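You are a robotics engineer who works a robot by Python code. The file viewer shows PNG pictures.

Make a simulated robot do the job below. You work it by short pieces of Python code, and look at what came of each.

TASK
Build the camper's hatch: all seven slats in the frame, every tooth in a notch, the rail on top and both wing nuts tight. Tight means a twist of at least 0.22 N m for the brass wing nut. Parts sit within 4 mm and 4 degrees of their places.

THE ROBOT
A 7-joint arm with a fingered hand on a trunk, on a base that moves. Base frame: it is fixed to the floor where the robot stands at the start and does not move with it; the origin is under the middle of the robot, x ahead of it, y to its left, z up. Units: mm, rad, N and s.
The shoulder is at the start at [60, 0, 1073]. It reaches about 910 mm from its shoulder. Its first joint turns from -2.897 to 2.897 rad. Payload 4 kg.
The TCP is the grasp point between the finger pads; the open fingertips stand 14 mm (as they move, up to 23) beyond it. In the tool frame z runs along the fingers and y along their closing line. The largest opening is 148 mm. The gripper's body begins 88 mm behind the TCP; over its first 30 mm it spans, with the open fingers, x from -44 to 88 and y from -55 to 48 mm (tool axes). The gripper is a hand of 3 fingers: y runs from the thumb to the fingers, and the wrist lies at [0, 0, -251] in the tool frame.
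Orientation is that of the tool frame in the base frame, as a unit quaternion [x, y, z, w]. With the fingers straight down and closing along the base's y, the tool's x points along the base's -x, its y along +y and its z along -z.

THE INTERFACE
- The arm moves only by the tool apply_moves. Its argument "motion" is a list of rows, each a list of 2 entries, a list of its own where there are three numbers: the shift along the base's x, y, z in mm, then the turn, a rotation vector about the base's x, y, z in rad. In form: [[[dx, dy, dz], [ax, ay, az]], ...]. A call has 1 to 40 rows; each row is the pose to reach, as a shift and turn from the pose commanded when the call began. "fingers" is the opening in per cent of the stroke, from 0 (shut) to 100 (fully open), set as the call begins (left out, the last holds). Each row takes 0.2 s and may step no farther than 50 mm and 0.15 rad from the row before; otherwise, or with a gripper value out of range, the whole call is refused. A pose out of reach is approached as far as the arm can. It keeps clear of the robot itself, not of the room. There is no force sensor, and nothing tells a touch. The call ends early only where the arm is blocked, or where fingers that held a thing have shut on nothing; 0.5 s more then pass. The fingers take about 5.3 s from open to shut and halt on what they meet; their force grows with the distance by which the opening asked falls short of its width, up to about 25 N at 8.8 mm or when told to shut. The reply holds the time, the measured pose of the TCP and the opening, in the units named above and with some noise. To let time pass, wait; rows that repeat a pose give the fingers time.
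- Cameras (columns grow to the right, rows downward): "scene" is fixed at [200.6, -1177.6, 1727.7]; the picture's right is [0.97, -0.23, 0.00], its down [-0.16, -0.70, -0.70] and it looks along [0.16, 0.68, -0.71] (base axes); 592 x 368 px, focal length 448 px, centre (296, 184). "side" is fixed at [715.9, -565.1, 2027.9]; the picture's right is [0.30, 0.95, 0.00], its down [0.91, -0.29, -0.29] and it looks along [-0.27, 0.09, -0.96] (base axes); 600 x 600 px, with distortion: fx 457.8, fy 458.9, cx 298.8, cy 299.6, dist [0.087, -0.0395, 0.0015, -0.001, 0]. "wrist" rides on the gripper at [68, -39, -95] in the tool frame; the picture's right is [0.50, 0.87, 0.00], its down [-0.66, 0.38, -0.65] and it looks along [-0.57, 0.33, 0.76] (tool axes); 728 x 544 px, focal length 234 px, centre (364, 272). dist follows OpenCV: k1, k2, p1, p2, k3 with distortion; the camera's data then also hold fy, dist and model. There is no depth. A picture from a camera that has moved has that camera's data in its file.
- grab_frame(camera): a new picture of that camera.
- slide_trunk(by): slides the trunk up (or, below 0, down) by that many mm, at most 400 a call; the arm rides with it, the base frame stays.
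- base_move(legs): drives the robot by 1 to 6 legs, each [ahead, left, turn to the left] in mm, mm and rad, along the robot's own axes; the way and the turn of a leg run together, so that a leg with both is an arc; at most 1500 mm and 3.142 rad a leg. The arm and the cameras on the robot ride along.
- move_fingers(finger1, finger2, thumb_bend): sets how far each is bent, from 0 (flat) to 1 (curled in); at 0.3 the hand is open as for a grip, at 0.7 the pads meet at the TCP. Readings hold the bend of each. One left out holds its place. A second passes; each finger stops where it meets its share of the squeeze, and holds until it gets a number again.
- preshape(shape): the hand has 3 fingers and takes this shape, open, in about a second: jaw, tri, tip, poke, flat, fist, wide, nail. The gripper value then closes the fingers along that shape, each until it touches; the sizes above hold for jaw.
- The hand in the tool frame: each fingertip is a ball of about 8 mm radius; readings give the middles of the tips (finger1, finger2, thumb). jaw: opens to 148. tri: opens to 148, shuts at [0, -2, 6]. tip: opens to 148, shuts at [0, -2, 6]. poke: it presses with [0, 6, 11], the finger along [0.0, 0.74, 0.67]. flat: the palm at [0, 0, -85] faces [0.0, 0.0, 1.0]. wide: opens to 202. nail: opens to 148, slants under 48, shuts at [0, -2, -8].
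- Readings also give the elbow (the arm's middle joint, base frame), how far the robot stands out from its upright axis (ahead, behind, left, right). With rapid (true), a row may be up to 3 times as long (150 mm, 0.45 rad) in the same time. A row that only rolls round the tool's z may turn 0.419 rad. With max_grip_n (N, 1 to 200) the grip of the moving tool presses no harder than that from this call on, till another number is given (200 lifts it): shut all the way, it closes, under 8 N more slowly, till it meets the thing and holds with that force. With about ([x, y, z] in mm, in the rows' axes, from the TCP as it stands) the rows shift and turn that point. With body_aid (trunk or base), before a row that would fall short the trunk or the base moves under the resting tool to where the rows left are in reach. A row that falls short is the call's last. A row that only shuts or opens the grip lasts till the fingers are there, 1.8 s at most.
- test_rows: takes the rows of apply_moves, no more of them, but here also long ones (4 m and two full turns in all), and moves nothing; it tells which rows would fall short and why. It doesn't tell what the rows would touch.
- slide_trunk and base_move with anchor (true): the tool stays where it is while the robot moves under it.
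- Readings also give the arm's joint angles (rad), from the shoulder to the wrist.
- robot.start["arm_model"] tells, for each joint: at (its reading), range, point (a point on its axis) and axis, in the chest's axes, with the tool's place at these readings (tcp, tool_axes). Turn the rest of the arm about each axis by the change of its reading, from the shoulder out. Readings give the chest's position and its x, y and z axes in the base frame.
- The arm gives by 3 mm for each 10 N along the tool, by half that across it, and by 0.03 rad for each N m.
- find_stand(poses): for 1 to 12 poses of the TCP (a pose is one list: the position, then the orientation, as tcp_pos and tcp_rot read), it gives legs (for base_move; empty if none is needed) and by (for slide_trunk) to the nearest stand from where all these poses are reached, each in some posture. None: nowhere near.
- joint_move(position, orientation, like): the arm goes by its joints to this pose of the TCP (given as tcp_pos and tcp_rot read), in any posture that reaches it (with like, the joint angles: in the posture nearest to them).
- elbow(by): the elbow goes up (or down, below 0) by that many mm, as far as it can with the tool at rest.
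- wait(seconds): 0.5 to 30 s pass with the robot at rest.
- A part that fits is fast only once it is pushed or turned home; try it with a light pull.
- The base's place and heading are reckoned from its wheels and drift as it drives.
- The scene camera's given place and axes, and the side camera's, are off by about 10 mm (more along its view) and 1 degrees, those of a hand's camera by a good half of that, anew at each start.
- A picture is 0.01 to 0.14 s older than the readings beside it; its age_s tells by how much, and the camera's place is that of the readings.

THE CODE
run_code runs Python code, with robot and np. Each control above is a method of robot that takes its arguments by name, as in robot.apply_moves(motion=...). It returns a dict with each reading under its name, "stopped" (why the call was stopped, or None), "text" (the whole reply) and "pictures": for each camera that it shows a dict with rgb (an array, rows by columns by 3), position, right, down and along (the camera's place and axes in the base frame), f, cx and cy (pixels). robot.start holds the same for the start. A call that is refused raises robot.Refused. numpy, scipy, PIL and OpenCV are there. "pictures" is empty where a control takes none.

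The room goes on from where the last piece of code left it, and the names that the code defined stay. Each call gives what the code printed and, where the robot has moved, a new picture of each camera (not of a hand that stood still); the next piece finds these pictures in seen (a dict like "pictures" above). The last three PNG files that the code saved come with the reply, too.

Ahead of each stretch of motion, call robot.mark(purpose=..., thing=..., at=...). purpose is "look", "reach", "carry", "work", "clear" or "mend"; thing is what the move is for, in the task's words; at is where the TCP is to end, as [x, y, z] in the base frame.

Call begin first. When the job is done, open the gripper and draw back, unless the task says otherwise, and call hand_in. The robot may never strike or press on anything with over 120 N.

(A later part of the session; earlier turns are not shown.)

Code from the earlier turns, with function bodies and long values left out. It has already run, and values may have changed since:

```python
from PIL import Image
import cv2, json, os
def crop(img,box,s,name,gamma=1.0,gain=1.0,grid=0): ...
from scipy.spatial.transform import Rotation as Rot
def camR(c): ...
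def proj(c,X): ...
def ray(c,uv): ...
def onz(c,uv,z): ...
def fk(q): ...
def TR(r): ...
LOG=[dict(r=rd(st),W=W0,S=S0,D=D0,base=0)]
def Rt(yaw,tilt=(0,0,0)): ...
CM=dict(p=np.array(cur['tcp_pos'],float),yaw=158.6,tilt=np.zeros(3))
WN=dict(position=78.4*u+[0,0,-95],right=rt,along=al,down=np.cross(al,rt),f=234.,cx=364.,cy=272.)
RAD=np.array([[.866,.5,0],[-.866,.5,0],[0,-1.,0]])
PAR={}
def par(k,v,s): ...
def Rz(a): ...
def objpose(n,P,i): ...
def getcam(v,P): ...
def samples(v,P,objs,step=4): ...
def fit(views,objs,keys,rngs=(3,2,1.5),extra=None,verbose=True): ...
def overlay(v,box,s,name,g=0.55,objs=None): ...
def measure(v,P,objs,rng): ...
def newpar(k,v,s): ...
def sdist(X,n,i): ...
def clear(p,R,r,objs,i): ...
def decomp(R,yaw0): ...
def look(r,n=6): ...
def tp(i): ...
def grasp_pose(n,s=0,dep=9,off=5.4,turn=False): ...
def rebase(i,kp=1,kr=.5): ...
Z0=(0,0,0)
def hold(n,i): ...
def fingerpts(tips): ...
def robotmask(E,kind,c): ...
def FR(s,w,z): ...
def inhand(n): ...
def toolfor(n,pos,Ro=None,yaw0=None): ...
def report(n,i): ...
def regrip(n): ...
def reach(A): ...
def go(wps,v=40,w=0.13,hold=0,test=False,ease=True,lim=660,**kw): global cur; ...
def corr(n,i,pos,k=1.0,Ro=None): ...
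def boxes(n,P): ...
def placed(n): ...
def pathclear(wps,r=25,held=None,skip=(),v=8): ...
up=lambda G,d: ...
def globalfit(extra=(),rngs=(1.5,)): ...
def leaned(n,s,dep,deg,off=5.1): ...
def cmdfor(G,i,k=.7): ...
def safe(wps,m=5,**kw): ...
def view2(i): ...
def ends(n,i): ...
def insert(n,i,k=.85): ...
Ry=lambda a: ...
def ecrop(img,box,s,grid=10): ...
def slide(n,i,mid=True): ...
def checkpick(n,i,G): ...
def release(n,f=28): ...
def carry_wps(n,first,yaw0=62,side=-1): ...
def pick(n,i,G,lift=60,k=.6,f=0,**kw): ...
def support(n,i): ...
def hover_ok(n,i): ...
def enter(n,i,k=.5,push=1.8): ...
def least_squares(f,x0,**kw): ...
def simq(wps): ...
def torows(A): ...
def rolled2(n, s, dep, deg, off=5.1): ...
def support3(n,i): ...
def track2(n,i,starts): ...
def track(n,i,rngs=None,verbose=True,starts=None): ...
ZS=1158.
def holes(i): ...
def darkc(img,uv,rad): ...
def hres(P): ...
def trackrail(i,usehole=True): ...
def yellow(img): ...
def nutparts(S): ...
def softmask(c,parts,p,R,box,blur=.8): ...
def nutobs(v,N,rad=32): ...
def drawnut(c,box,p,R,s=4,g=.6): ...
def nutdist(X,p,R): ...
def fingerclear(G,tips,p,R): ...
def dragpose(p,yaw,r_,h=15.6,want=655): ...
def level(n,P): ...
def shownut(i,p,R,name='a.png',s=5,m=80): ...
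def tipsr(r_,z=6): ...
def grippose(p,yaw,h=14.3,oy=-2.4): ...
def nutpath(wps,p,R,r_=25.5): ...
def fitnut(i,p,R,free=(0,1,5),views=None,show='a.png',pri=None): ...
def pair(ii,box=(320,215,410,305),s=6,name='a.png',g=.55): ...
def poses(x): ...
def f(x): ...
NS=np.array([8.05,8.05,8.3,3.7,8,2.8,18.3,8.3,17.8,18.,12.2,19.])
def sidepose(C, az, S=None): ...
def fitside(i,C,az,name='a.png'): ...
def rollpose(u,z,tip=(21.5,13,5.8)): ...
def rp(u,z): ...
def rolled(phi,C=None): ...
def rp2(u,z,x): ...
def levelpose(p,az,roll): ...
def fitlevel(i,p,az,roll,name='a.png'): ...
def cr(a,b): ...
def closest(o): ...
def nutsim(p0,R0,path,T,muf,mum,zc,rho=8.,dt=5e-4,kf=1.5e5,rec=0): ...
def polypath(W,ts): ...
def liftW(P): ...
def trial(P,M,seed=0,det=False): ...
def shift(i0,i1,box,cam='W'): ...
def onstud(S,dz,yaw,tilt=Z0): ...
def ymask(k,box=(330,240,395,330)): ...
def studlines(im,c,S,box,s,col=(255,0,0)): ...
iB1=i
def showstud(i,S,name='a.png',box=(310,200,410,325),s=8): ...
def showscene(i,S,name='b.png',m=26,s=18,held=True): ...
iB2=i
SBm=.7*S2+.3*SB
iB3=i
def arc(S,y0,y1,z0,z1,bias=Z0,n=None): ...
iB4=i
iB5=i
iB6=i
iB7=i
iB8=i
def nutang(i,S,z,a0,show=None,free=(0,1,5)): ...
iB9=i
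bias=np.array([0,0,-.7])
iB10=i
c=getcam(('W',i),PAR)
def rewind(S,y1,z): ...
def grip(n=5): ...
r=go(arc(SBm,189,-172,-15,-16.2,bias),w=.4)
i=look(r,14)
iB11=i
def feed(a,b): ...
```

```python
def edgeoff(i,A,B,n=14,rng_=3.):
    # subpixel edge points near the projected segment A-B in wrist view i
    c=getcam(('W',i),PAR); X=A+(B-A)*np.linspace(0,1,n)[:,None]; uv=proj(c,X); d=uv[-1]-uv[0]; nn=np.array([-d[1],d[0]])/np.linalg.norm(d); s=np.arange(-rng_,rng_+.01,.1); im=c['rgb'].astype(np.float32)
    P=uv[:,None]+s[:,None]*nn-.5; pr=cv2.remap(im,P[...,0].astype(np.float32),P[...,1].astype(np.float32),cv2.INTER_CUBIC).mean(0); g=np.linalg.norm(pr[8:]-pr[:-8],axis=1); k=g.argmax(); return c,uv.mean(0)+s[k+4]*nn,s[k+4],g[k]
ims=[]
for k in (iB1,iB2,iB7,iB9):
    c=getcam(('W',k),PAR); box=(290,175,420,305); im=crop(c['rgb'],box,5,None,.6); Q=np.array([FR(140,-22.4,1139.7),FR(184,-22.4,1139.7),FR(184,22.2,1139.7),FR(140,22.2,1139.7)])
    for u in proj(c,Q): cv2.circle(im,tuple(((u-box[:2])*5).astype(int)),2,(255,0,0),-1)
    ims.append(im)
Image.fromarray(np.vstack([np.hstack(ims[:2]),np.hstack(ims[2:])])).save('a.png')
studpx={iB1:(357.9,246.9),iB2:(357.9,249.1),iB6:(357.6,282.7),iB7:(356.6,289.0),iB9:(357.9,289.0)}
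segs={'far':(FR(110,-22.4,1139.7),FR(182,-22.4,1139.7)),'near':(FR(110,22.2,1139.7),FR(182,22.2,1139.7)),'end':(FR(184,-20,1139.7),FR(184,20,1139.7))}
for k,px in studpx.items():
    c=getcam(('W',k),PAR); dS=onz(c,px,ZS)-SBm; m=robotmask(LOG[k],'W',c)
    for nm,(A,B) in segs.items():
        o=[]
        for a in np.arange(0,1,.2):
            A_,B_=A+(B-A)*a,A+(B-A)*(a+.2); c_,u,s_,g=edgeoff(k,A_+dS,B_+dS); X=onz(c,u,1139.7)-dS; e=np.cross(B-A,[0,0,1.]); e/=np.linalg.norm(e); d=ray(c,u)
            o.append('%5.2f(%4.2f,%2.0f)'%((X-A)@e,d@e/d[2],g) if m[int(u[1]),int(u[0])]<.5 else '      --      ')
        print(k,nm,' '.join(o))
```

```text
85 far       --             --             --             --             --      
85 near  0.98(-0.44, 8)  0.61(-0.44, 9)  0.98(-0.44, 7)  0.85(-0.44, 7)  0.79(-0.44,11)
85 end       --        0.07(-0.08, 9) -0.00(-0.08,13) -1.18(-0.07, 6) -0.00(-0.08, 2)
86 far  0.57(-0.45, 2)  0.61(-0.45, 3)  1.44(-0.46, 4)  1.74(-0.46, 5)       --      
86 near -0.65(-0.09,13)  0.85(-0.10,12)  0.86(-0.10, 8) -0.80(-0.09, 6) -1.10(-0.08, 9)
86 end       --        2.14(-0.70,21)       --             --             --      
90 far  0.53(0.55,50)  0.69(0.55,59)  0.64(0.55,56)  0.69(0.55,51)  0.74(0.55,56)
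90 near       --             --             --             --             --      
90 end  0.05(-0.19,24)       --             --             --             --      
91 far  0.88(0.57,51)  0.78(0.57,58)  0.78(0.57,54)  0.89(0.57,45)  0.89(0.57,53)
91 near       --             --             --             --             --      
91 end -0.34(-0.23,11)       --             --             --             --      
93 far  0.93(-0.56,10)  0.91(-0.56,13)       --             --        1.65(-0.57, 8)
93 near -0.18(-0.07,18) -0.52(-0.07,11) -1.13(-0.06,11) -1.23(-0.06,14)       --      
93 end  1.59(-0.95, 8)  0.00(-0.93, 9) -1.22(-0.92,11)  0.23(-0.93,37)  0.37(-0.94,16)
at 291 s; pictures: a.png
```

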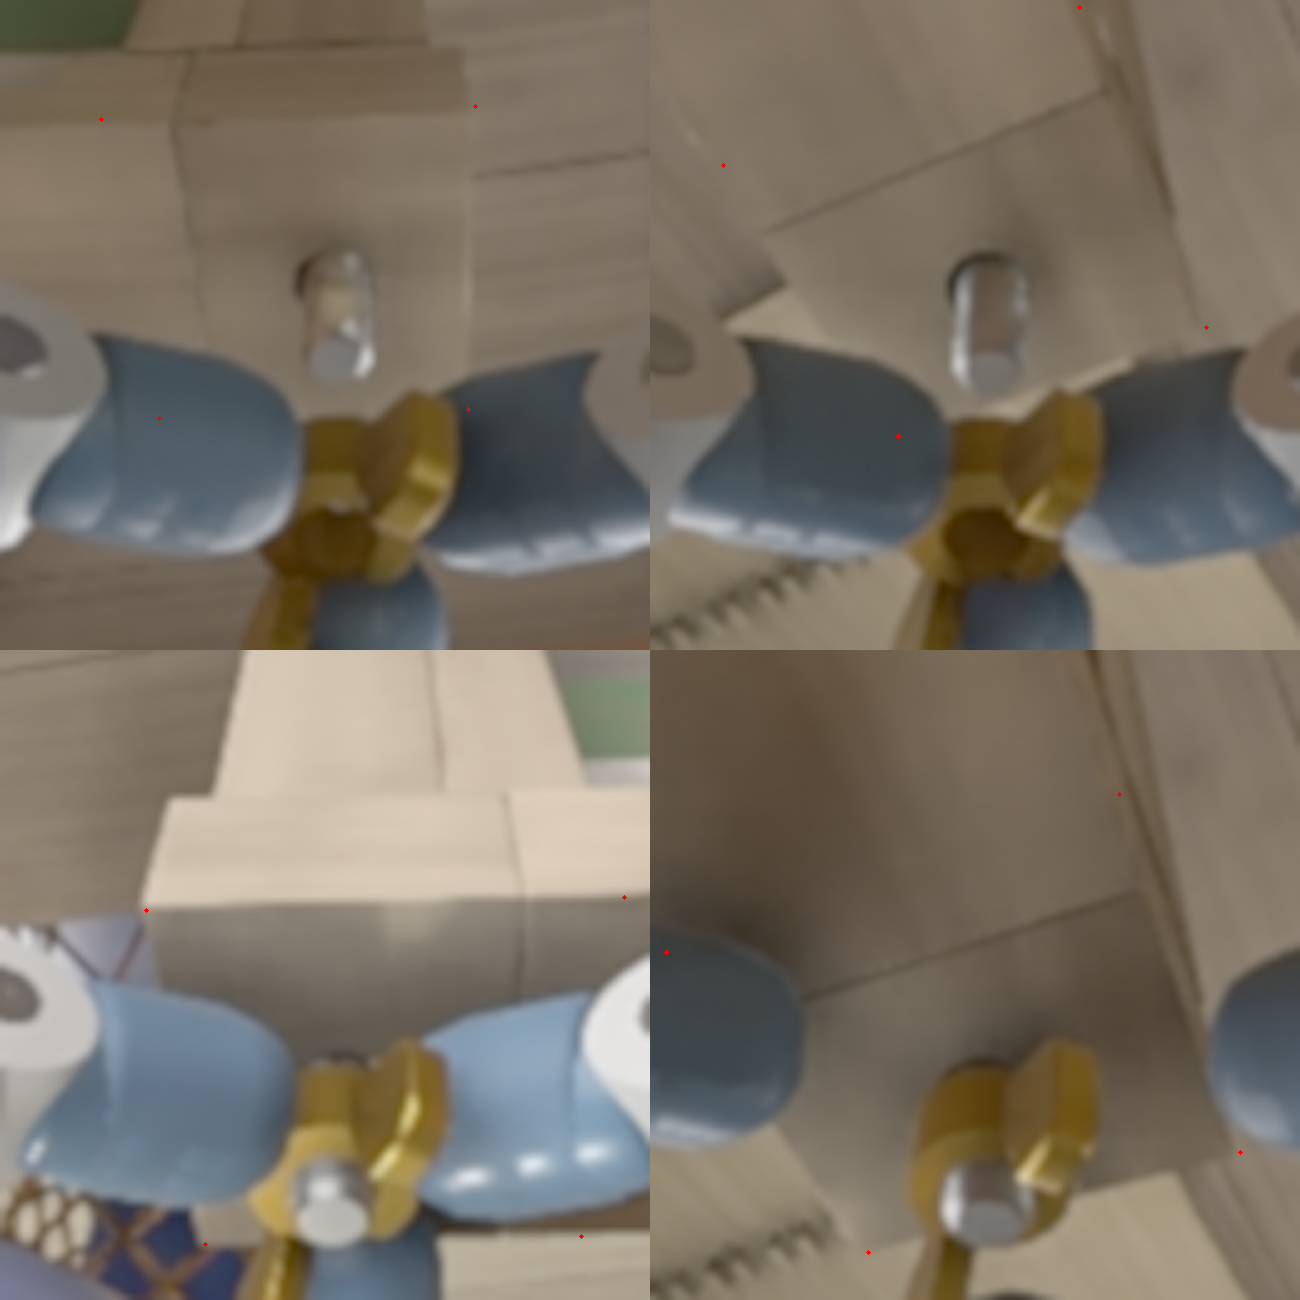

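```python
rewind(SBm,189,-16); grip()
r=go(arc(SBm,189,-172,-16,-16.6,bias),w=.4)
i=look(r,14); iB12=i; showstud(i,SBm); pair([iB10,iB11,i],(335,235,390,325),8,'c.png'); feed(iB11,i)
```

```text
t 292.3 nt [ 519.3  -398.31 1139.3 ] err [-0.28  0.02  0.65] mrad [ 0.14 -1.99 -1.57] open 42.2 tips [[24.5, 14.8, -7.7], [-25.9, 15.1, -7.8], [-0.2, -30.5, -8.0]] q [-0.349, 1.0, -1.73, 1.583, 0.995, 1.696, 2.882] elbow [ 413.  -97. 1328.] chest z 1142.1 ["joints allow a turn about the tool's z of: [0.175, -6.283]"]
t 296.3 nt [ 519.05 -398.51 1139.5 ] err [-0.55 -0.07  0.65] mrad [-0.31  3.99 -2.92] open 42.2 tips [[24.5, 14.8, -7.7], [-25.9, 15.1, -7.8], [-0.2, -30.5, -8.0]] q [0.201, 0.325, -0.45, 1.58, 0.143, 1.272, -2.773] elbow [ 271. -202. 1454.] chest z 1142.3 ["joints allow a turn about the tool's z of: [6.283, -0.175]"]
t 298.3 nt [ 518.72 -398.21 1139.2 ] err [-0.75  0.33  0.35] mrad [-2.15  1.84 -4.92] open 10.6 tips [[10.5, 5.8, -8.7], [-11.9, 9.2, -7.4], [0.6, -15.2, -7.8]] q [0.201, 0.325, -0.45, 1.581, 0.143, 1.271, -2.77] elbow [ 271. -202. 1454.] chest z 1142.2 ["joints allow a turn about the tool's z of: [6.283, -0.175]"]
t 302.3 nt [ 518.78 -398.08 1139.3 ] err [-0.68  0.42  1.05] mrad [-7.84 -2.55 -3.56] open 10.9 tips [[9.9, 5.0, -8.5], [-12.3, 8.5, -9.2], [-0.2, -15.8, -8.1]] q [-0.361, 0.995, -1.726, 1.597, 0.991, 1.679, 2.887] elbow [ 409.  -93. 1331.] chest z 1142.8 ["joints allow a turn about the tool's z of: [0.175, -6.283]"]
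nut-stud [ -1.01   0.36 -16.76] stud px [[355.62 295.43]]
stud (array([-1.46,  2.42]), 0.99) wing (array([-2.64, -0.14]), 0.988) far (array([-0.25,  0.67]), 0.995) feed mm 1.3726114649681527
at 302 s; pictures: scene, wrist, side, a.png, c.png
```

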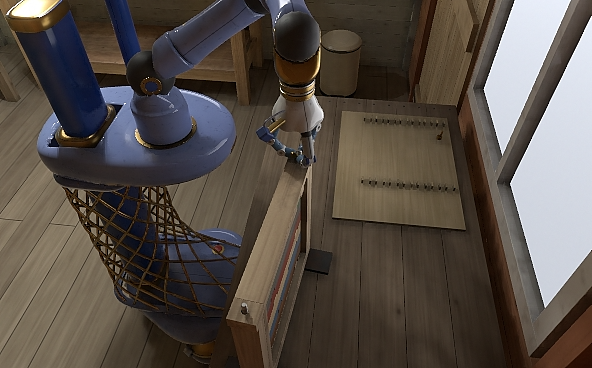

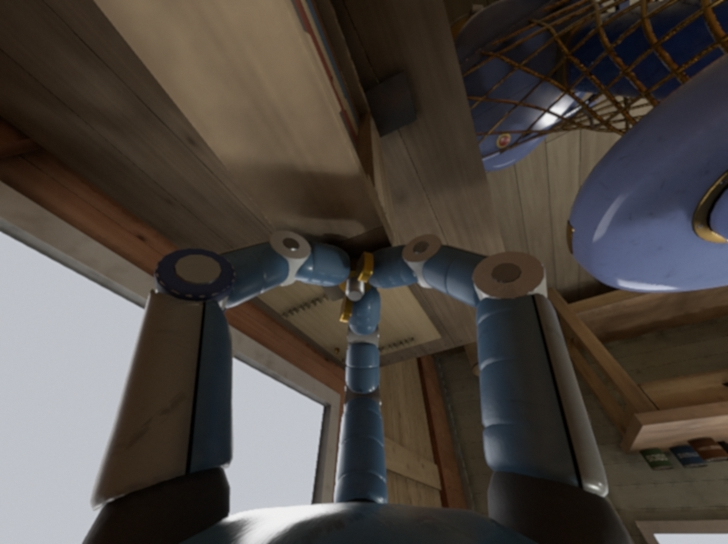

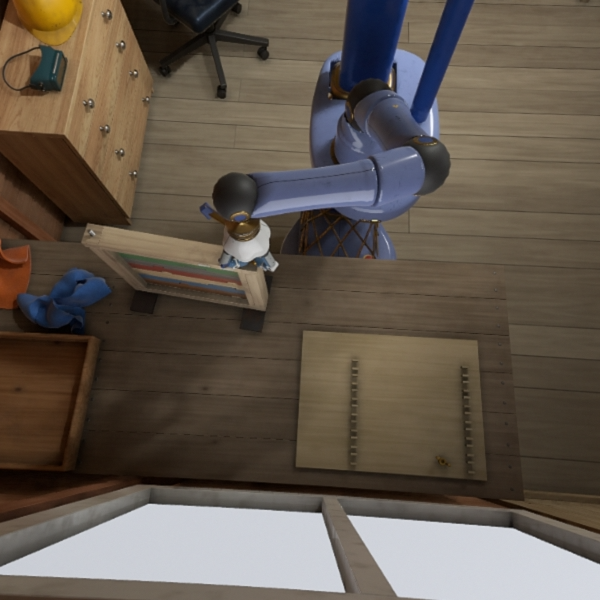

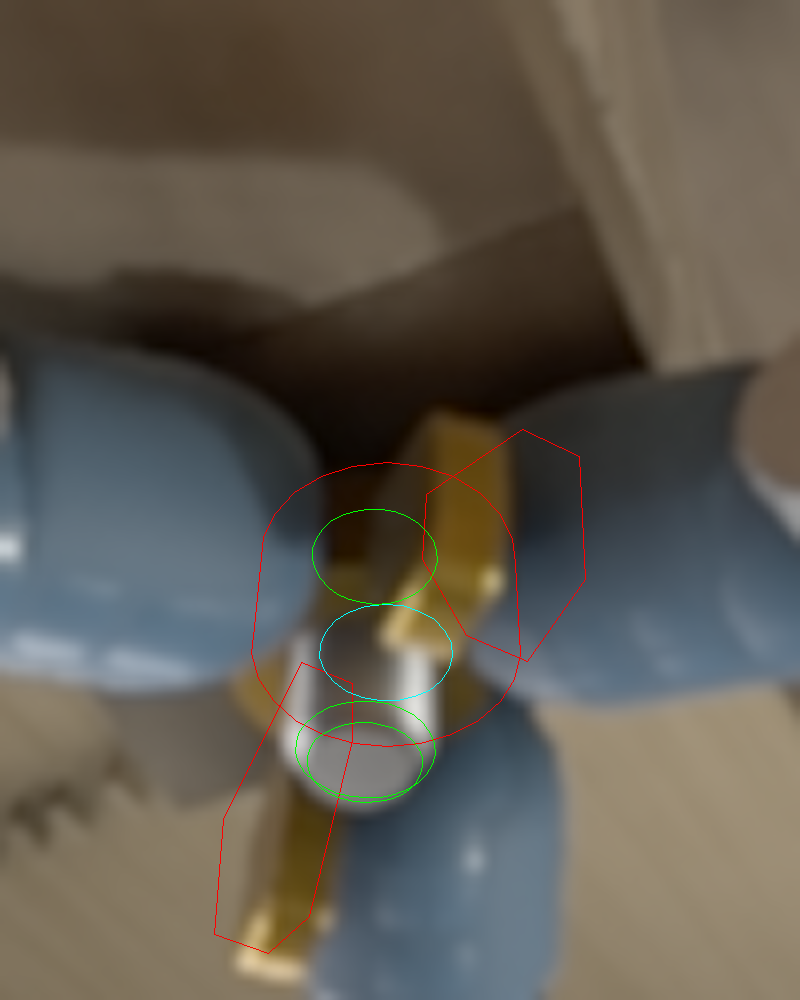

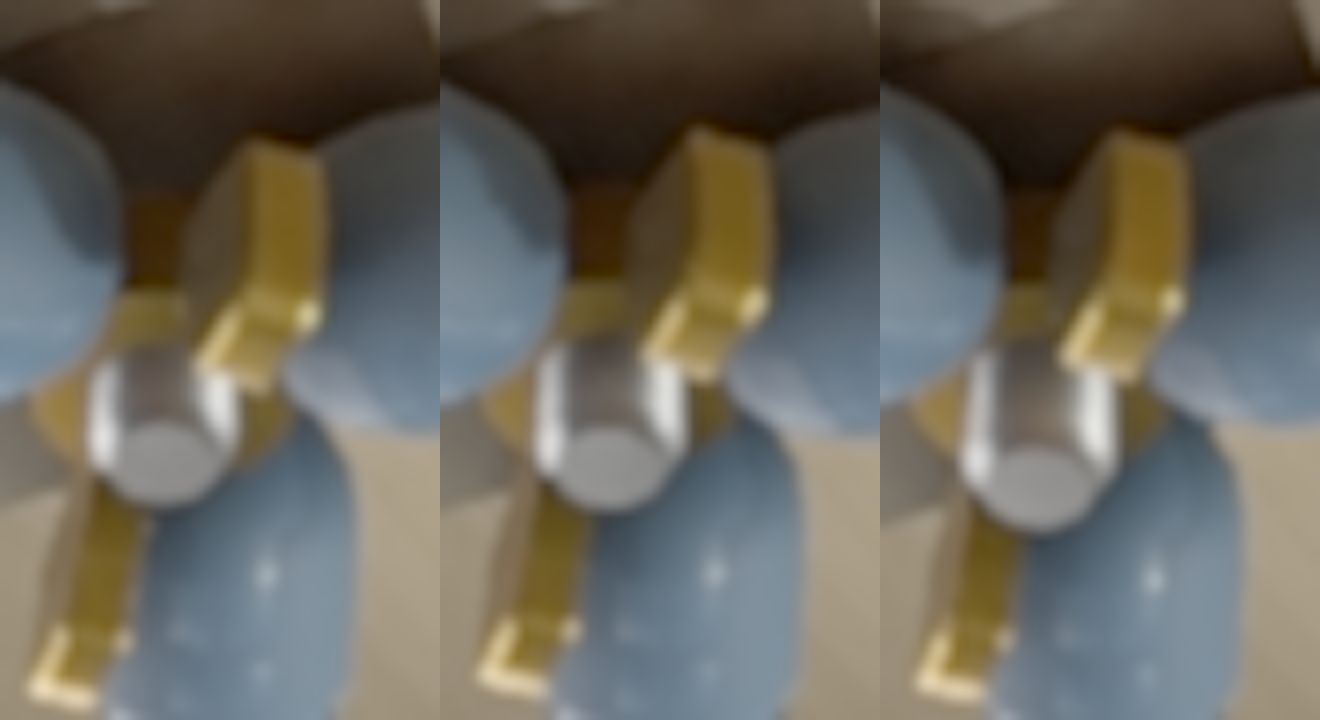

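```python
rewind(SBm,191,-16.6); grip(12)
def wingfit(i,a0,g0=None,show=None):
    # nut angle against the hand (deg, + = nut lags) and its place in the tool frame
    P_,R_=tp(i); c=getcam(('W',i),PAR); box=(322,238,398,332); rgb=c['rgb'][box[1]:box[3],box[0]:box[2]]; y=yellow(rgb); w=1.-cv2.dilate((rgb[...,2]>rgb[...,0]*.93).astype(np.uint8),np.ones((3,3),np.uint8)); w=w*(rgb[...,0]>45); parts=nutparts(NS); g0=np.array([-1,-2.4,-1.8]) if g0 is None else g0
    pose=lambda x:(P_+R_@(g0+np.r_[x[:2],0]),R_@Rt(0,Z0).T@Rz(x[2]/20))
    best=min((least_squares(lambda x:((softmask(c,parts,*pose(x),box)-y)*w).ravel(),np.array([0,0,np.radians(a)*20])) for a in (a0,a0+12)),key=lambda s:s.cost)
    if show: Image.fromarray(drawnut(c,(315,228,405,335),*pose(best.x),8,.6)).save(show)
    return np.degrees(best.x[2]/20),g0[:2]+best.x[:2]
for k in (iB7,iB8,iB9,iB10,iB11,iB12): print(k,wingfit(k,5))
r=go(arc(SBm,191,110,-16.6,-16.8,bias),w=.3)
i=look(r,10); print(wingfit(i,8,show='a.png')); pair([iB12,i],(305,225,420,335),6,'c.png')
```

```text
t 303.8 nt [ 519.36 -397.64 1138.8 ] err [0.02 0.62 0.55] mrad [-5.84 -2.41  0.42] open 41.5 tips [[25.3, 15.1, -7.7], [-25.1, 14.8, -8.2], [0.3, -29.5, -7.4]] q [-0.36, 0.993, -1.724, 1.595, 0.99, 1.679, 2.883] elbow [ 409.  -93. 1331.] chest z 1142.8 ["joints allow a turn about the tool's z of: [0.175, -6.283]"]
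t 307.8 nt [ 519.22 -399.52 1138.5 ] err [-0.68 -1.05  0.25] mrad [-1.99 -0.19 -1.8 ] open 41.9 tips [[25.3, 15.1, -7.7], [-25.1, 14.8, -8.2], [0.5, -29.5, -8.2]] q [0.182, 0.326, -0.475, 1.585, 0.154, 1.267, -2.815] elbow [ 269. -199. 1451.] chest z 1142.5 ["joints allow a turn about the tool's z of: [6.283, -0.175]"]
t 310.1 nt [ 518.53 -400.52 1136.4 ] err [-1.68 -1.75 -1.85] mrad [-1.99 -0.19 -1.8 ] open 14.6 tips [[9.1, 5.7, -9.2], [-14.3, 8.8, -10.7], [0.3, -13.6, -9.3]] q [0.183, 0.328, -0.475, 1.585, 0.155, 1.265, -2.819] elbow [ 269. -199. 1451.] chest z 1142.5 ["joints allow a turn about the tool's z of: [6.283, -0.175]"]
91 (np.float64(2.738141812375781), array([-1.53, -2.41]))
92 (np.float64(7.82472863173703), array([-1.44, -1.74]))
93 (np.float64(4.322828063830957), array([-0.96, -1.47]))
94 (np.float64(7.669285385414738), array([-2.44, -2.05]))
95 (np.float64(7.949693860377861), array([-1.5 , -2.06]))
96 (np.float64(10.276052755143759), array([-2.23, -2.44]))
t 312.0 nt [ 520.4  -396.71 1139.4 ] err [-1.1   1.98  1.35] mrad [-3.28  2.29  1.92] open 11.6 tips [[10.2, 5.2, -7.4], [-12.9, 9.0, -10.2], [0.3, -14.0, -8.3]] q [-0.005, 0.375, -0.724, 1.58, 0.251, 1.285, -1.48] elbow [ 285. -181. 1448.] chest z 1142.2 ["joints allow a turn about the tool's z of: [5.061, -1.571]"]
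(np.float64(9.503989164095206), array([-2.5 , -0.83]))
at 312 s; pictures: scene, wrist, side, a.png, c.png
```

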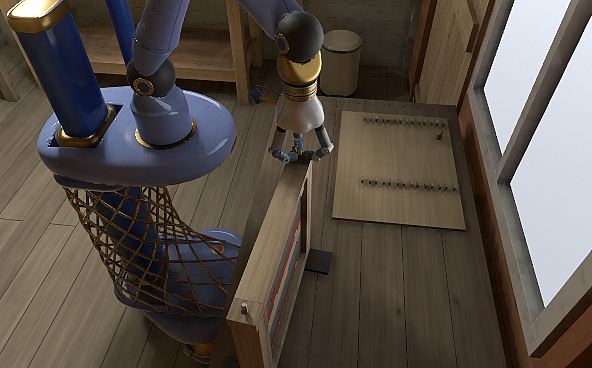

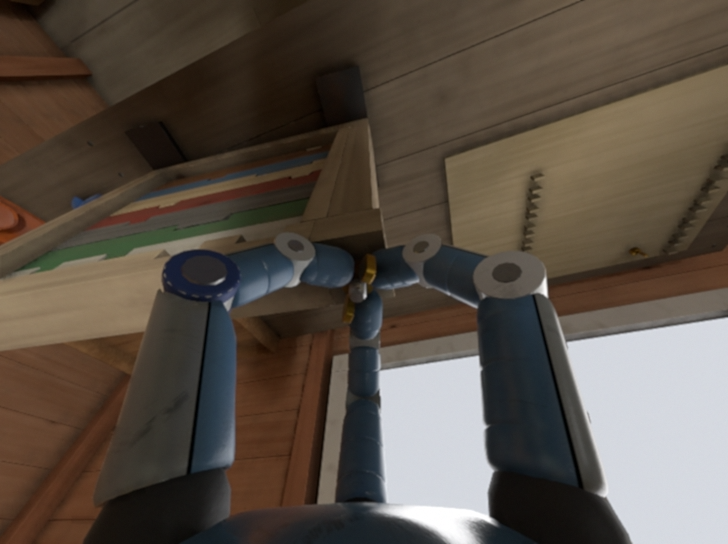

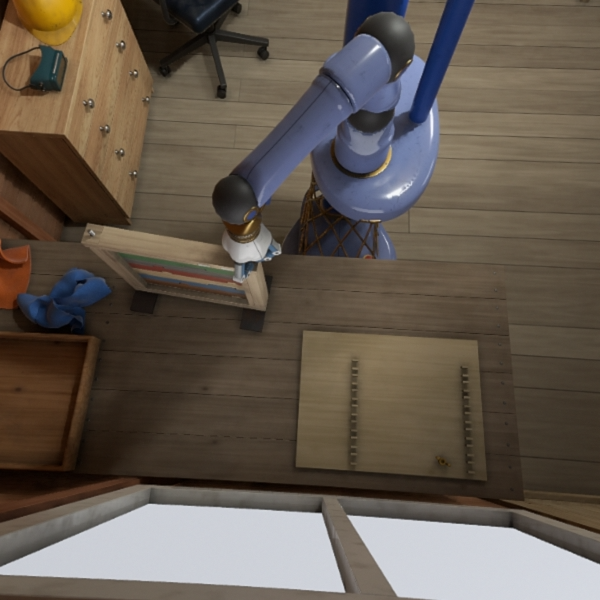

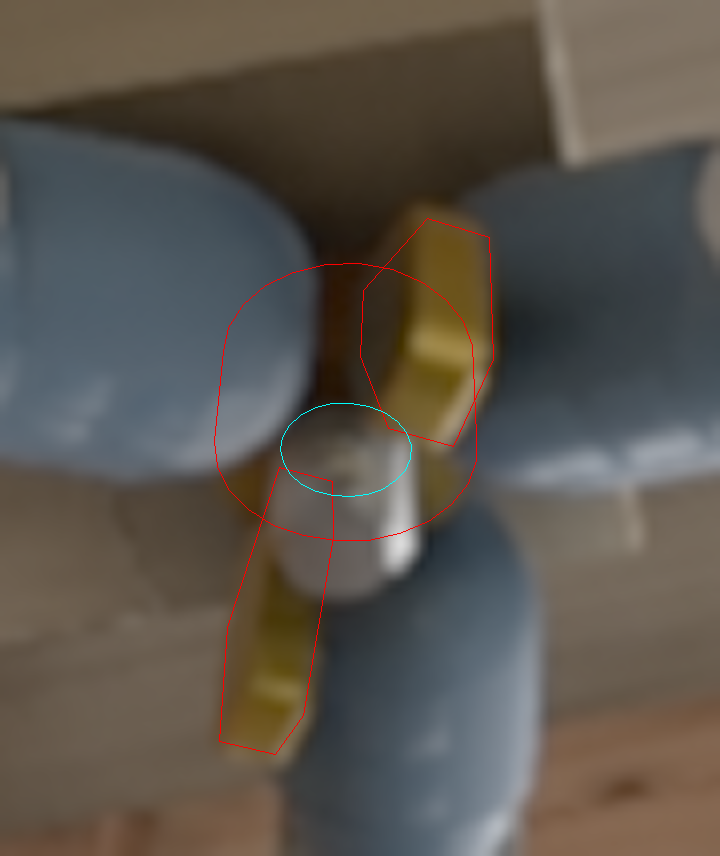

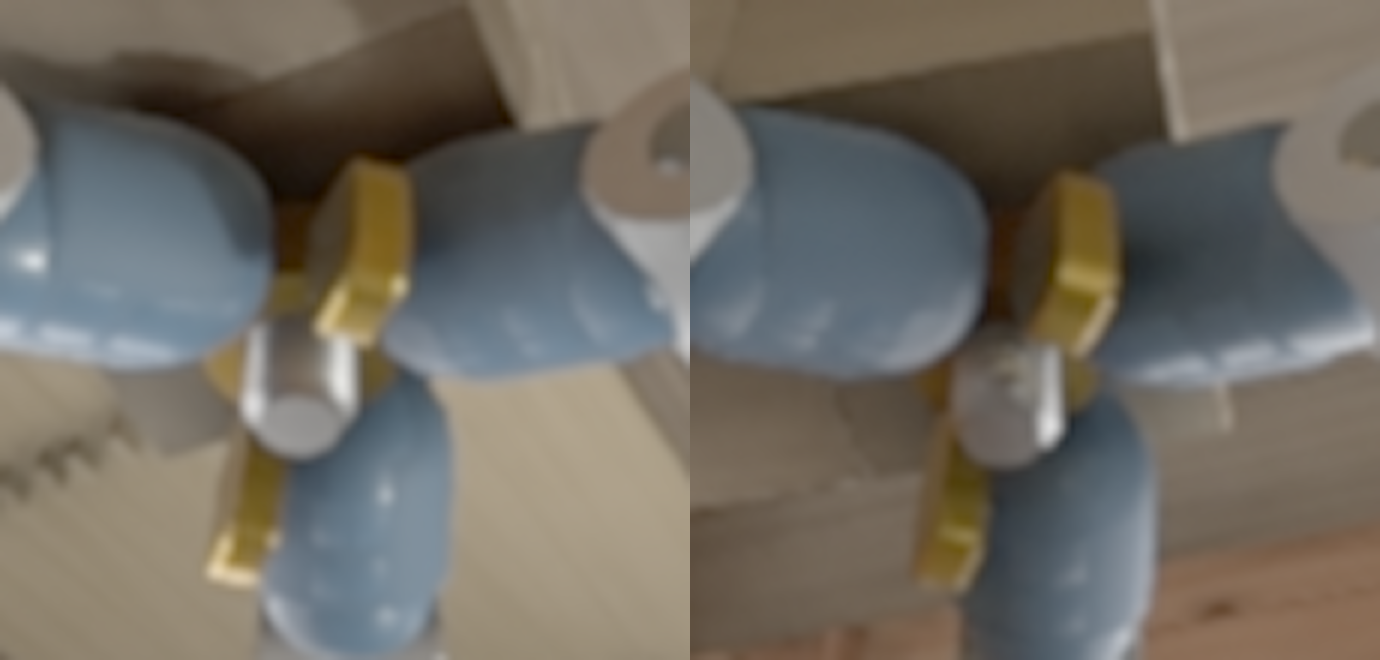

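```python
iB13=i; gp=np.array([-1.2,-1.3,-2.45]); hist=[i]
while CM['yaw']>-110:
    r=go(arc(SBm,CM['yaw'],CM['yaw']-30,-16.8,-16.8,bias),w=.2,ease=False)
    i=look(r,6); hist.append(i); lag,g_=wingfit(i,10,show='a.png'); print('   yaw',CM['yaw'],'lag',lag,g_)
    if lag>15: break
pair(hist[-3:],(315,225,410,335),5,'c.png')
```

```text
t 313.1 nt [ 521.85 -396.59 1139.2 ] err [0.56 1.69 1.15] mrad [ 0.    0.   -2.43] open 11.6 tips [[9.2, 4.5, -8.4], [-12.9, 9.0, -10.2], [0.0, -13.1, -7.6]] q [-0.063, 0.398, -0.81, 1.576, 0.295, 1.295, -0.988] elbow [ 290. -174. 1441.] chest z 1142.2 ["joints allow a turn about the tool's z of: [4.538, -2.094]"]
   yaw 80.0 lag 8.36822940972977 [-2.44 -0.77]
t 314.0 nt [ 523.49 -396.4  1138.8 ] err [1.88 2.16 0.75] mrad [-0.84  1.81  2.76] open 11.7 tips [[9.2, 4.5, -8.4], [-12.9, 9.0, -10.2], [0.2, -13.5, -8.2]] q [-0.14, 0.443, -0.935, 1.569, 0.365, 1.318, -0.522] elbow [ 303. -162. 1439.] chest z 1143.3 ["joints allow a turn about the tool's z of: [4.014, -2.618]"]
   yaw 50.0 lag 7.363637136733243 [-2.65 -1.2 ]
t 315.1 nt [ 524.28 -399.31 1139.  ] err [1.77 0.05 0.95] mrad [ 2.32 -1.62  4.91] open 12.0 tips [[9.2, 4.5, -8.4], [-12.9, 9.0, -10.2], [0.2, -13.5, -8.2]] q [-0.206, 0.494, -1.059, 1.569, 0.442, 1.342, -0.065] elbow [ 313. -154. 1434.] chest z 1143.1 ["joints allow a turn about the tool's z of: [3.491, -3.142]"]
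   yaw 20.0 lag 9.26528258656005 [-2.68 -1.19]
t 316.1 nt [ 523.6  -400.63 1136.2 ] err [ 1.29 -0.27 -1.85] mrad [-0.17 -1.99  4.26] open 12.1 tips [[10.3, 5.0, -7.9], [-12.9, 9.0, -10.2], [-0.7, -13.0, -7.5]] q [-0.255, 0.545, -1.162, 1.571, 0.511, 1.365, 0.405] elbow [ 328. -143. 1423.] chest z 1143.1 ["joints allow a turn about the tool's z of: [2.967, -3.665]"]
   yaw -10.0 lag 9.926022255592278 [-2.71 -1.24]
t 317.0 nt [ 523.02 -401.07 1137.7 ] err [ 1.46 -0.19 -0.35] mrad [0.68 1.88 2.13] open 12.1 tips [[10.1, 3.9, -7.9], [-12.9, 9.0, -10.2], [-0.6, -13.8, -7.4]] q [-0.3, 0.625, -1.29, 1.566, 0.606, 1.414, 0.857] elbow [ 344. -132. 1411.] chest z 1142.9 ["joints allow a turn about the tool's z of: [2.443, -4.189]"]
   yaw -40.0 lag 12.2373801307559 [-2.51 -1.33]
t 318.0 nt [ 521.46 -402.3  1138.3 ] err [ 0.46 -0.99  0.25] mrad [-1.8  -6.06  6.34] open 11.9 tips [[10.1, 3.9, -7.9], [-12.9, 9.0, -10.2], [-0.6, -13.8, -7.4]] q [-0.335, 0.703, -1.408, 1.576, 0.703, 1.461, 1.297] elbow [ 361. -120. 1396.] chest z 1142.8 ["joints allow a turn about the tool's z of: [1.92, -4.712]"]
   yaw -70.0 lag 12.335158416993206 [-2.79 -1.71]
t 319.0 nt [ 519.14 -400.72 1137.9 ] err [-0.47  0.7  -0.15] mrad [ 0.79 -7.17  6.02] open 11.9 tips [[10.1, 3.9, -7.9], [-12.9, 9.0, -10.2], [-0.6, -13.8, -7.4]] q [-0.351, 0.792, -1.515, 1.581, 0.799, 1.525, 1.747] elbow [ 377. -109. 1379.] chest z 1143.0 ["joints allow a turn about the tool's z of: [1.396, -5.236]"]
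   yaw -100.0 lag 15.040688961612348 [-1.76 -2.24]
at 319 s; pictures: scene, wrist, side, a.png, c.png
```

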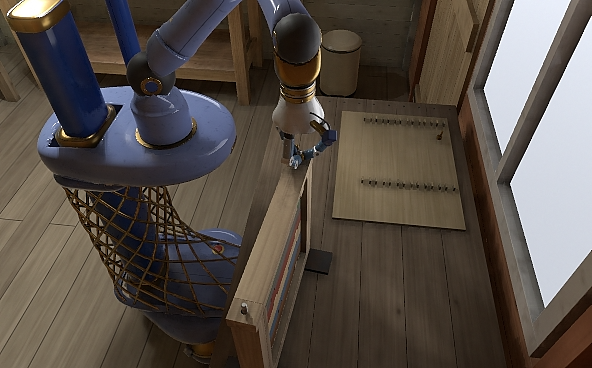

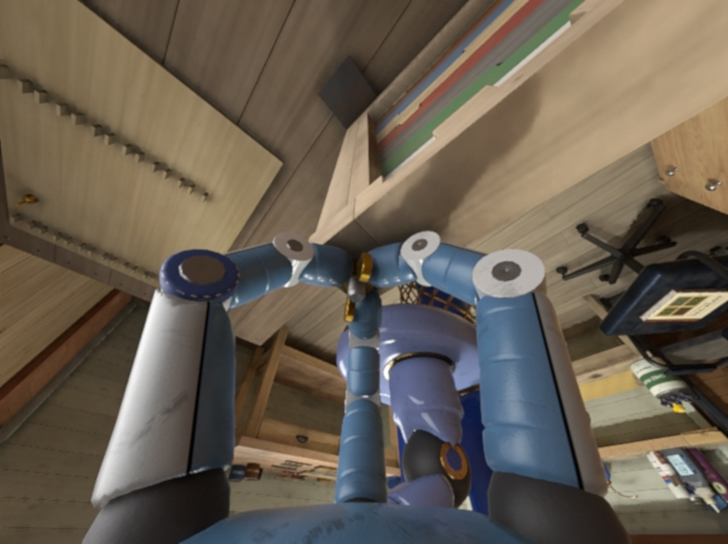

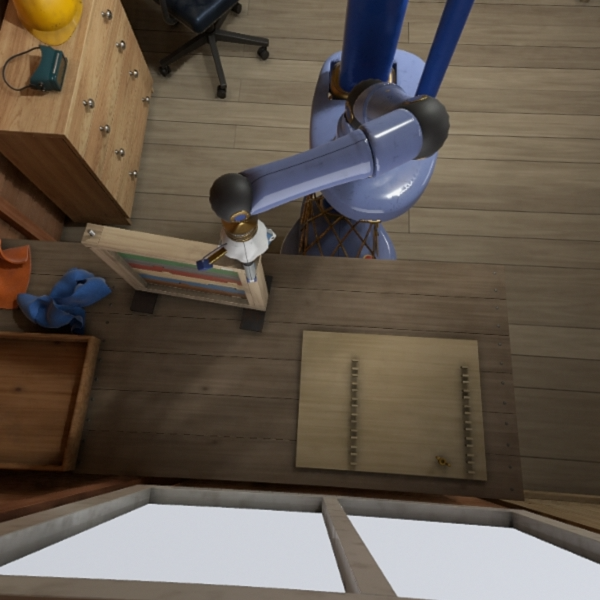

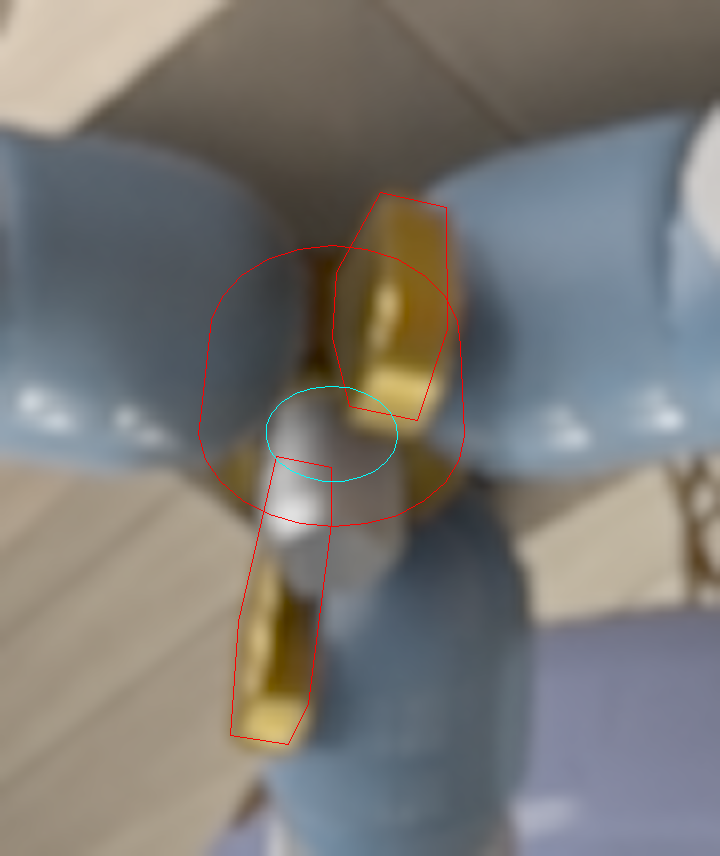

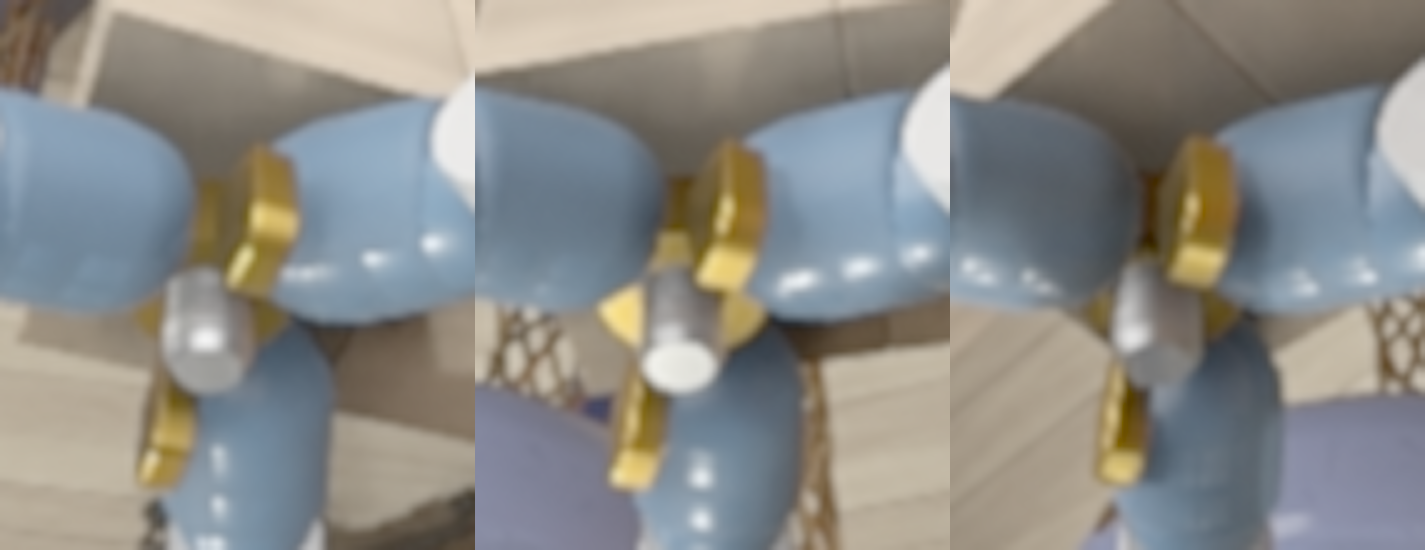

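```python
def step(d,S,z=-16.8,**kw):
    global i
    r=go(arc(S,CM['yaw'],CM['yaw']-d,z,z,bias),w=.11,ease=False,**kw)
    i=look(r,8); hist.append(i); lag,g_=wingfit(i,15,show='a.png'); P_,R_=tp(i); y_,_=decomp(R_,CM['yaw']); print('   yaw',CM['yaw'],round(y_,2),'lag',lag,'nut',y_+lag,g_,'hand err in tool axes',(P_-CM['p'])@R_); pair(hist[-3:],(315,225,410,335),5,'c.png')
step(18,SBm)
```

```text
t 320.0 nt [ 520.04 -401.67 1138.  ] err [ 0.26 -1.01 -0.05] mrad [-1.71 -1.03 11.77] open 11.8 tips [[11.3, 2.5, -8.1], [-11.7, 9.9, -9.5], [-0.6, -13.8, -7.4]] q [-0.356, 0.841, -1.566, 1.581, 0.843, 1.559, 2.028] elbow [ 385. -109. 1368.] chest z 1142.9 ["joints allow a turn about the tool's z of: [1.222, -5.585]"]
   yaw -118.0 -117.41 lag 17.165374458179922 nut -100.24432878477957 [-1.73 -1.82] hand err in tool axes [ 0.09  0.72 -0.21]
at 320 s; pictures: scene, wrist, side, a.png, c.png
```

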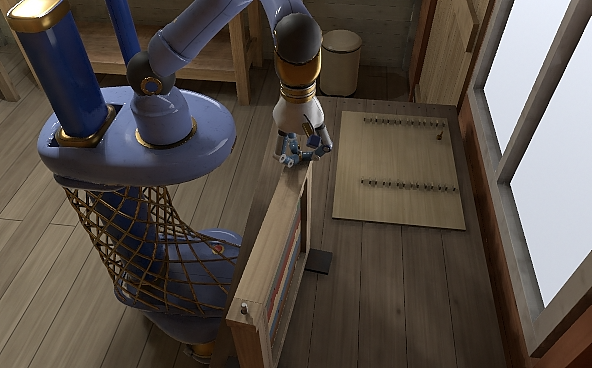

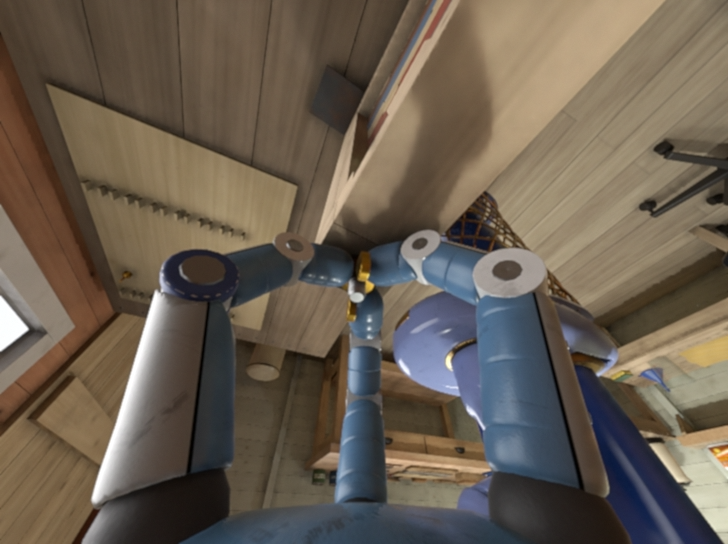

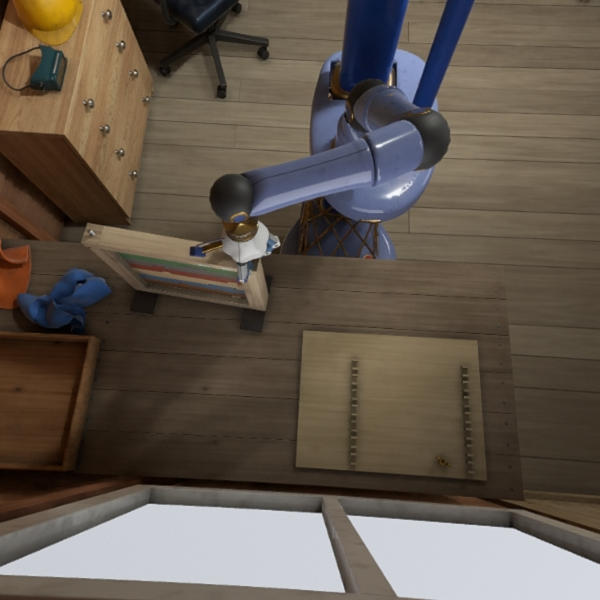

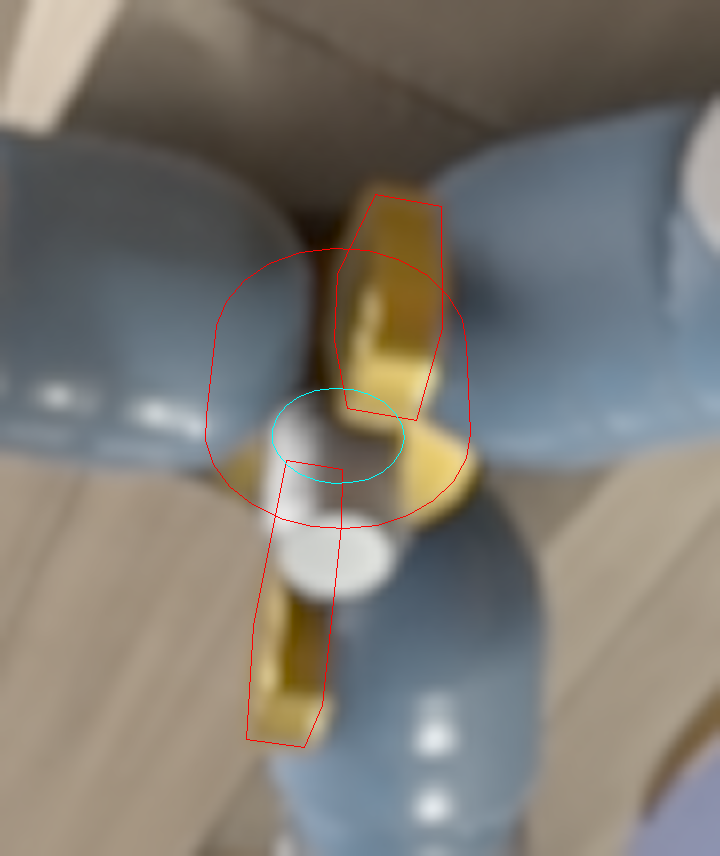

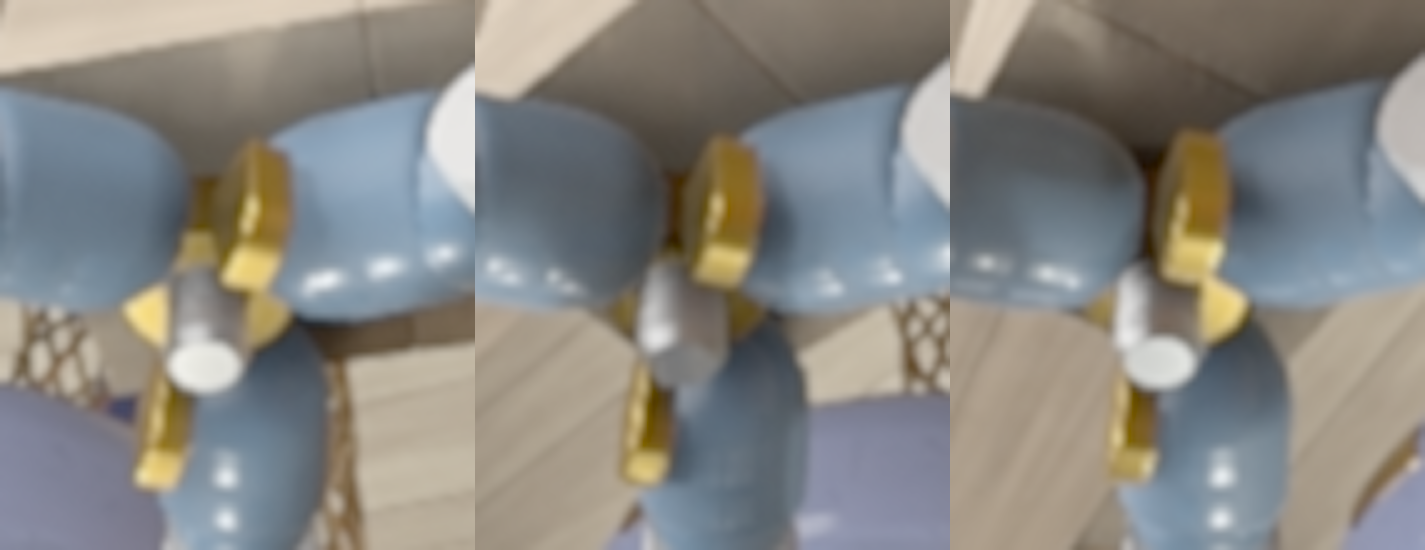

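```python
def twist(k):
    E=LOG[k]; cm=E['cm']; Rc=Rt(float(cm['yaw']),cm['tilt']); r_=E['r']; p1,R1=TR(r_); Cc=np.array(r_['chest axes']).T; pf,Rf,_,_=fk(np.array(r_['joint angles'])); R2=Cc@Rf; R3=camR(E['W']).T@camR(WN)
    e=[1000*Rot.from_matrix(R@Rc.T).as_rotvec()[2] for R in (R1,R2,R3,E['tp'][1])]; T=np.array(r_['fingertips']); lat=[np.cross(RAD[j],T[j])[2] for j in range(3)]
    print(k,'yaw',round(float(cm['yaw'])),'twist mrad',np.round(e,1),'side bend of tips',np.round(lat,1),'err tool',((E['tp'][0]-cm['p'])@Rc).round(1))
for k in [iB2,iB3,iB4,iB5,iB6,iB7,iB8,iB9,iB10,iB11,iB12]+hist: twist(k)
```

```text
86 yaw 188 twist mrad [2.7 0.1 1.9 1.6] side bend of tips [-0.5 -0.7 -0.1] err tool [ 0.2  0.9 -1. ]
87 yaw 188 twist mrad [6.2 3.  3.4 4.1] side bend of tips [-0.   0.1 -0.1] err tool [-0.2 -0.5 -1.1]
88 yaw 68 twist mrad [-3.1 -2.  -1.4 -2. ] side bend of tips [-0.6  0.1 -0.1] err tool [-1.   0.3 -0.5]
89 yaw -52 twist mrad [ 0.8 -0.2 -0.7 -0.1] side bend of tips [ 0.1  0.7 -0.1] err tool [-0.6  0.8 -0.4]
90 yaw -57 twist mrad [ 0.5 -0.2  0.3  0.2] side bend of tips [ 0.1  0.7 -0.1] err tool [-1.4  0.  -0.3]
91 yaw -60 twist mrad [1.7 2.5 1.8 2. ] side bend of tips [-0.8  0.2 -0.1] err tool [-1.1  0.6 -2. ]
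92 yaw -172 twist mrad [0.4 1.  0.8 0.7] side bend of tips [-0.2 -0.3  0.2] err tool [-0.5  0.7 -1.5]
93 yaw 192 twist mrad [-4.8 -2.  -4.4 -3.8] side bend of tips [ 0.1 -0.1  0.6] err tool [ 0.4  0.4 -0.6]
94 yaw -172 twist mrad [-3.6 -3.2 -3.5 -3.4] side bend of tips [ 0.3 -0.9 -0.4] err tool [ 0.6  1.  -0.9]
95 yaw -172 twist mrad [-5.6 -4.1 -4.  -4.5] side bend of tips [ 0.6 -0.7 -0.2] err tool [ 0.4  0.3 -1. ]
96 yaw -172 twist mrad [-3.6 -4.3 -4.5 -4.2] side bend of tips [-0.6 -1.2 -0.2] err tool [ 0.9  0.5 -0.5]
97 yaw 110 twist mrad [1.9 1.5 0.9 1.4] side bend of tips [-0.6 -1.3  0.3] err tool [ 1.3 -0.4 -0.2]
98 yaw 80 twist mrad [-2.4  0.2 -1.5 -1.3] side bend of tips [-0.7 -1.3  0. ] err tool [ 0.6  0.9 -0.9]
99 yaw 50 twist mrad [2.8 4.3 3.  3.3] side bend of tips [-0.7 -1.3  0.2] err tool [ 1.8  0.5 -0.2]
100 yaw 20 twist mrad [4.9 7.7 5.8 6.1] side bend of tips [-0.7 -1.3  0.2] err tool [ 1.6 -0.3 -0.1]
101 yaw -10 twist mrad [4.3 4.6 2.6 3.7] side bend of tips [-0.8 -1.3 -0.7] err tool [ 0.6 -0.3  1.3]
102 yaw -40 twist mrad [ 2.1 -0.1  2.1  1.5] side bend of tips [-1.7 -1.3 -0.6] err tool [ 1.  -0.7  0.3]
103 yaw -70 twist mrad [6.3 6.7 6.6 6.6] side bend of tips [-1.7 -1.3 -0.6] err tool [0.3 0.1 0.1]
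104 yaw -100 twist mrad [6.  7.2 5.9 6.3] side bend of tips [-1.7 -1.3 -0.6] err tool [0.1 0.7 0.1]
105 yaw -118 twist mrad [11.8  9.5  9.9 10.3] side bend of tips [-3.5 -2.7 -0.6] err tool [ 0.1  0.7 -0.2]
at 320 s; pictures: none, as the robot has not moved
```

```python
step(16,SBm,max_grip_n=20); twist(i)
```

```text
t 321.0 nt [ 518.59 -403.5  1138.3 ] err [-1.69 -2.7   0.25] mrad [-3.96 -6.03  7.19] open 11.4 tips [[9.4, 1.6, -9.2], [-11.1, 10.4, -10.7], [-0.6, -13.8, -7.4]] q [-0.358, 0.878, -1.609, 1.588, 0.883, 1.587, 2.278] elbow [ 393. -103. 1359.] chest z 1142.3 ["joints allow a turn about the tool's z of: [0.873, -5.934]"]
   yaw -134.0 -133.55 lag 28.233722597174257 nut -105.31933290556594 [-3.96 -1.78] hand err in tool axes [2.68 0.5  0.17]
106 yaw -134 twist mrad [7.2 7.2 8.6 7.8] side bend of tips [-3.3 -3.5 -0.6] err tool [2.7 0.5 0.2]
at 321 s; pictures: scene, wrist, side, a.png, c.png
```

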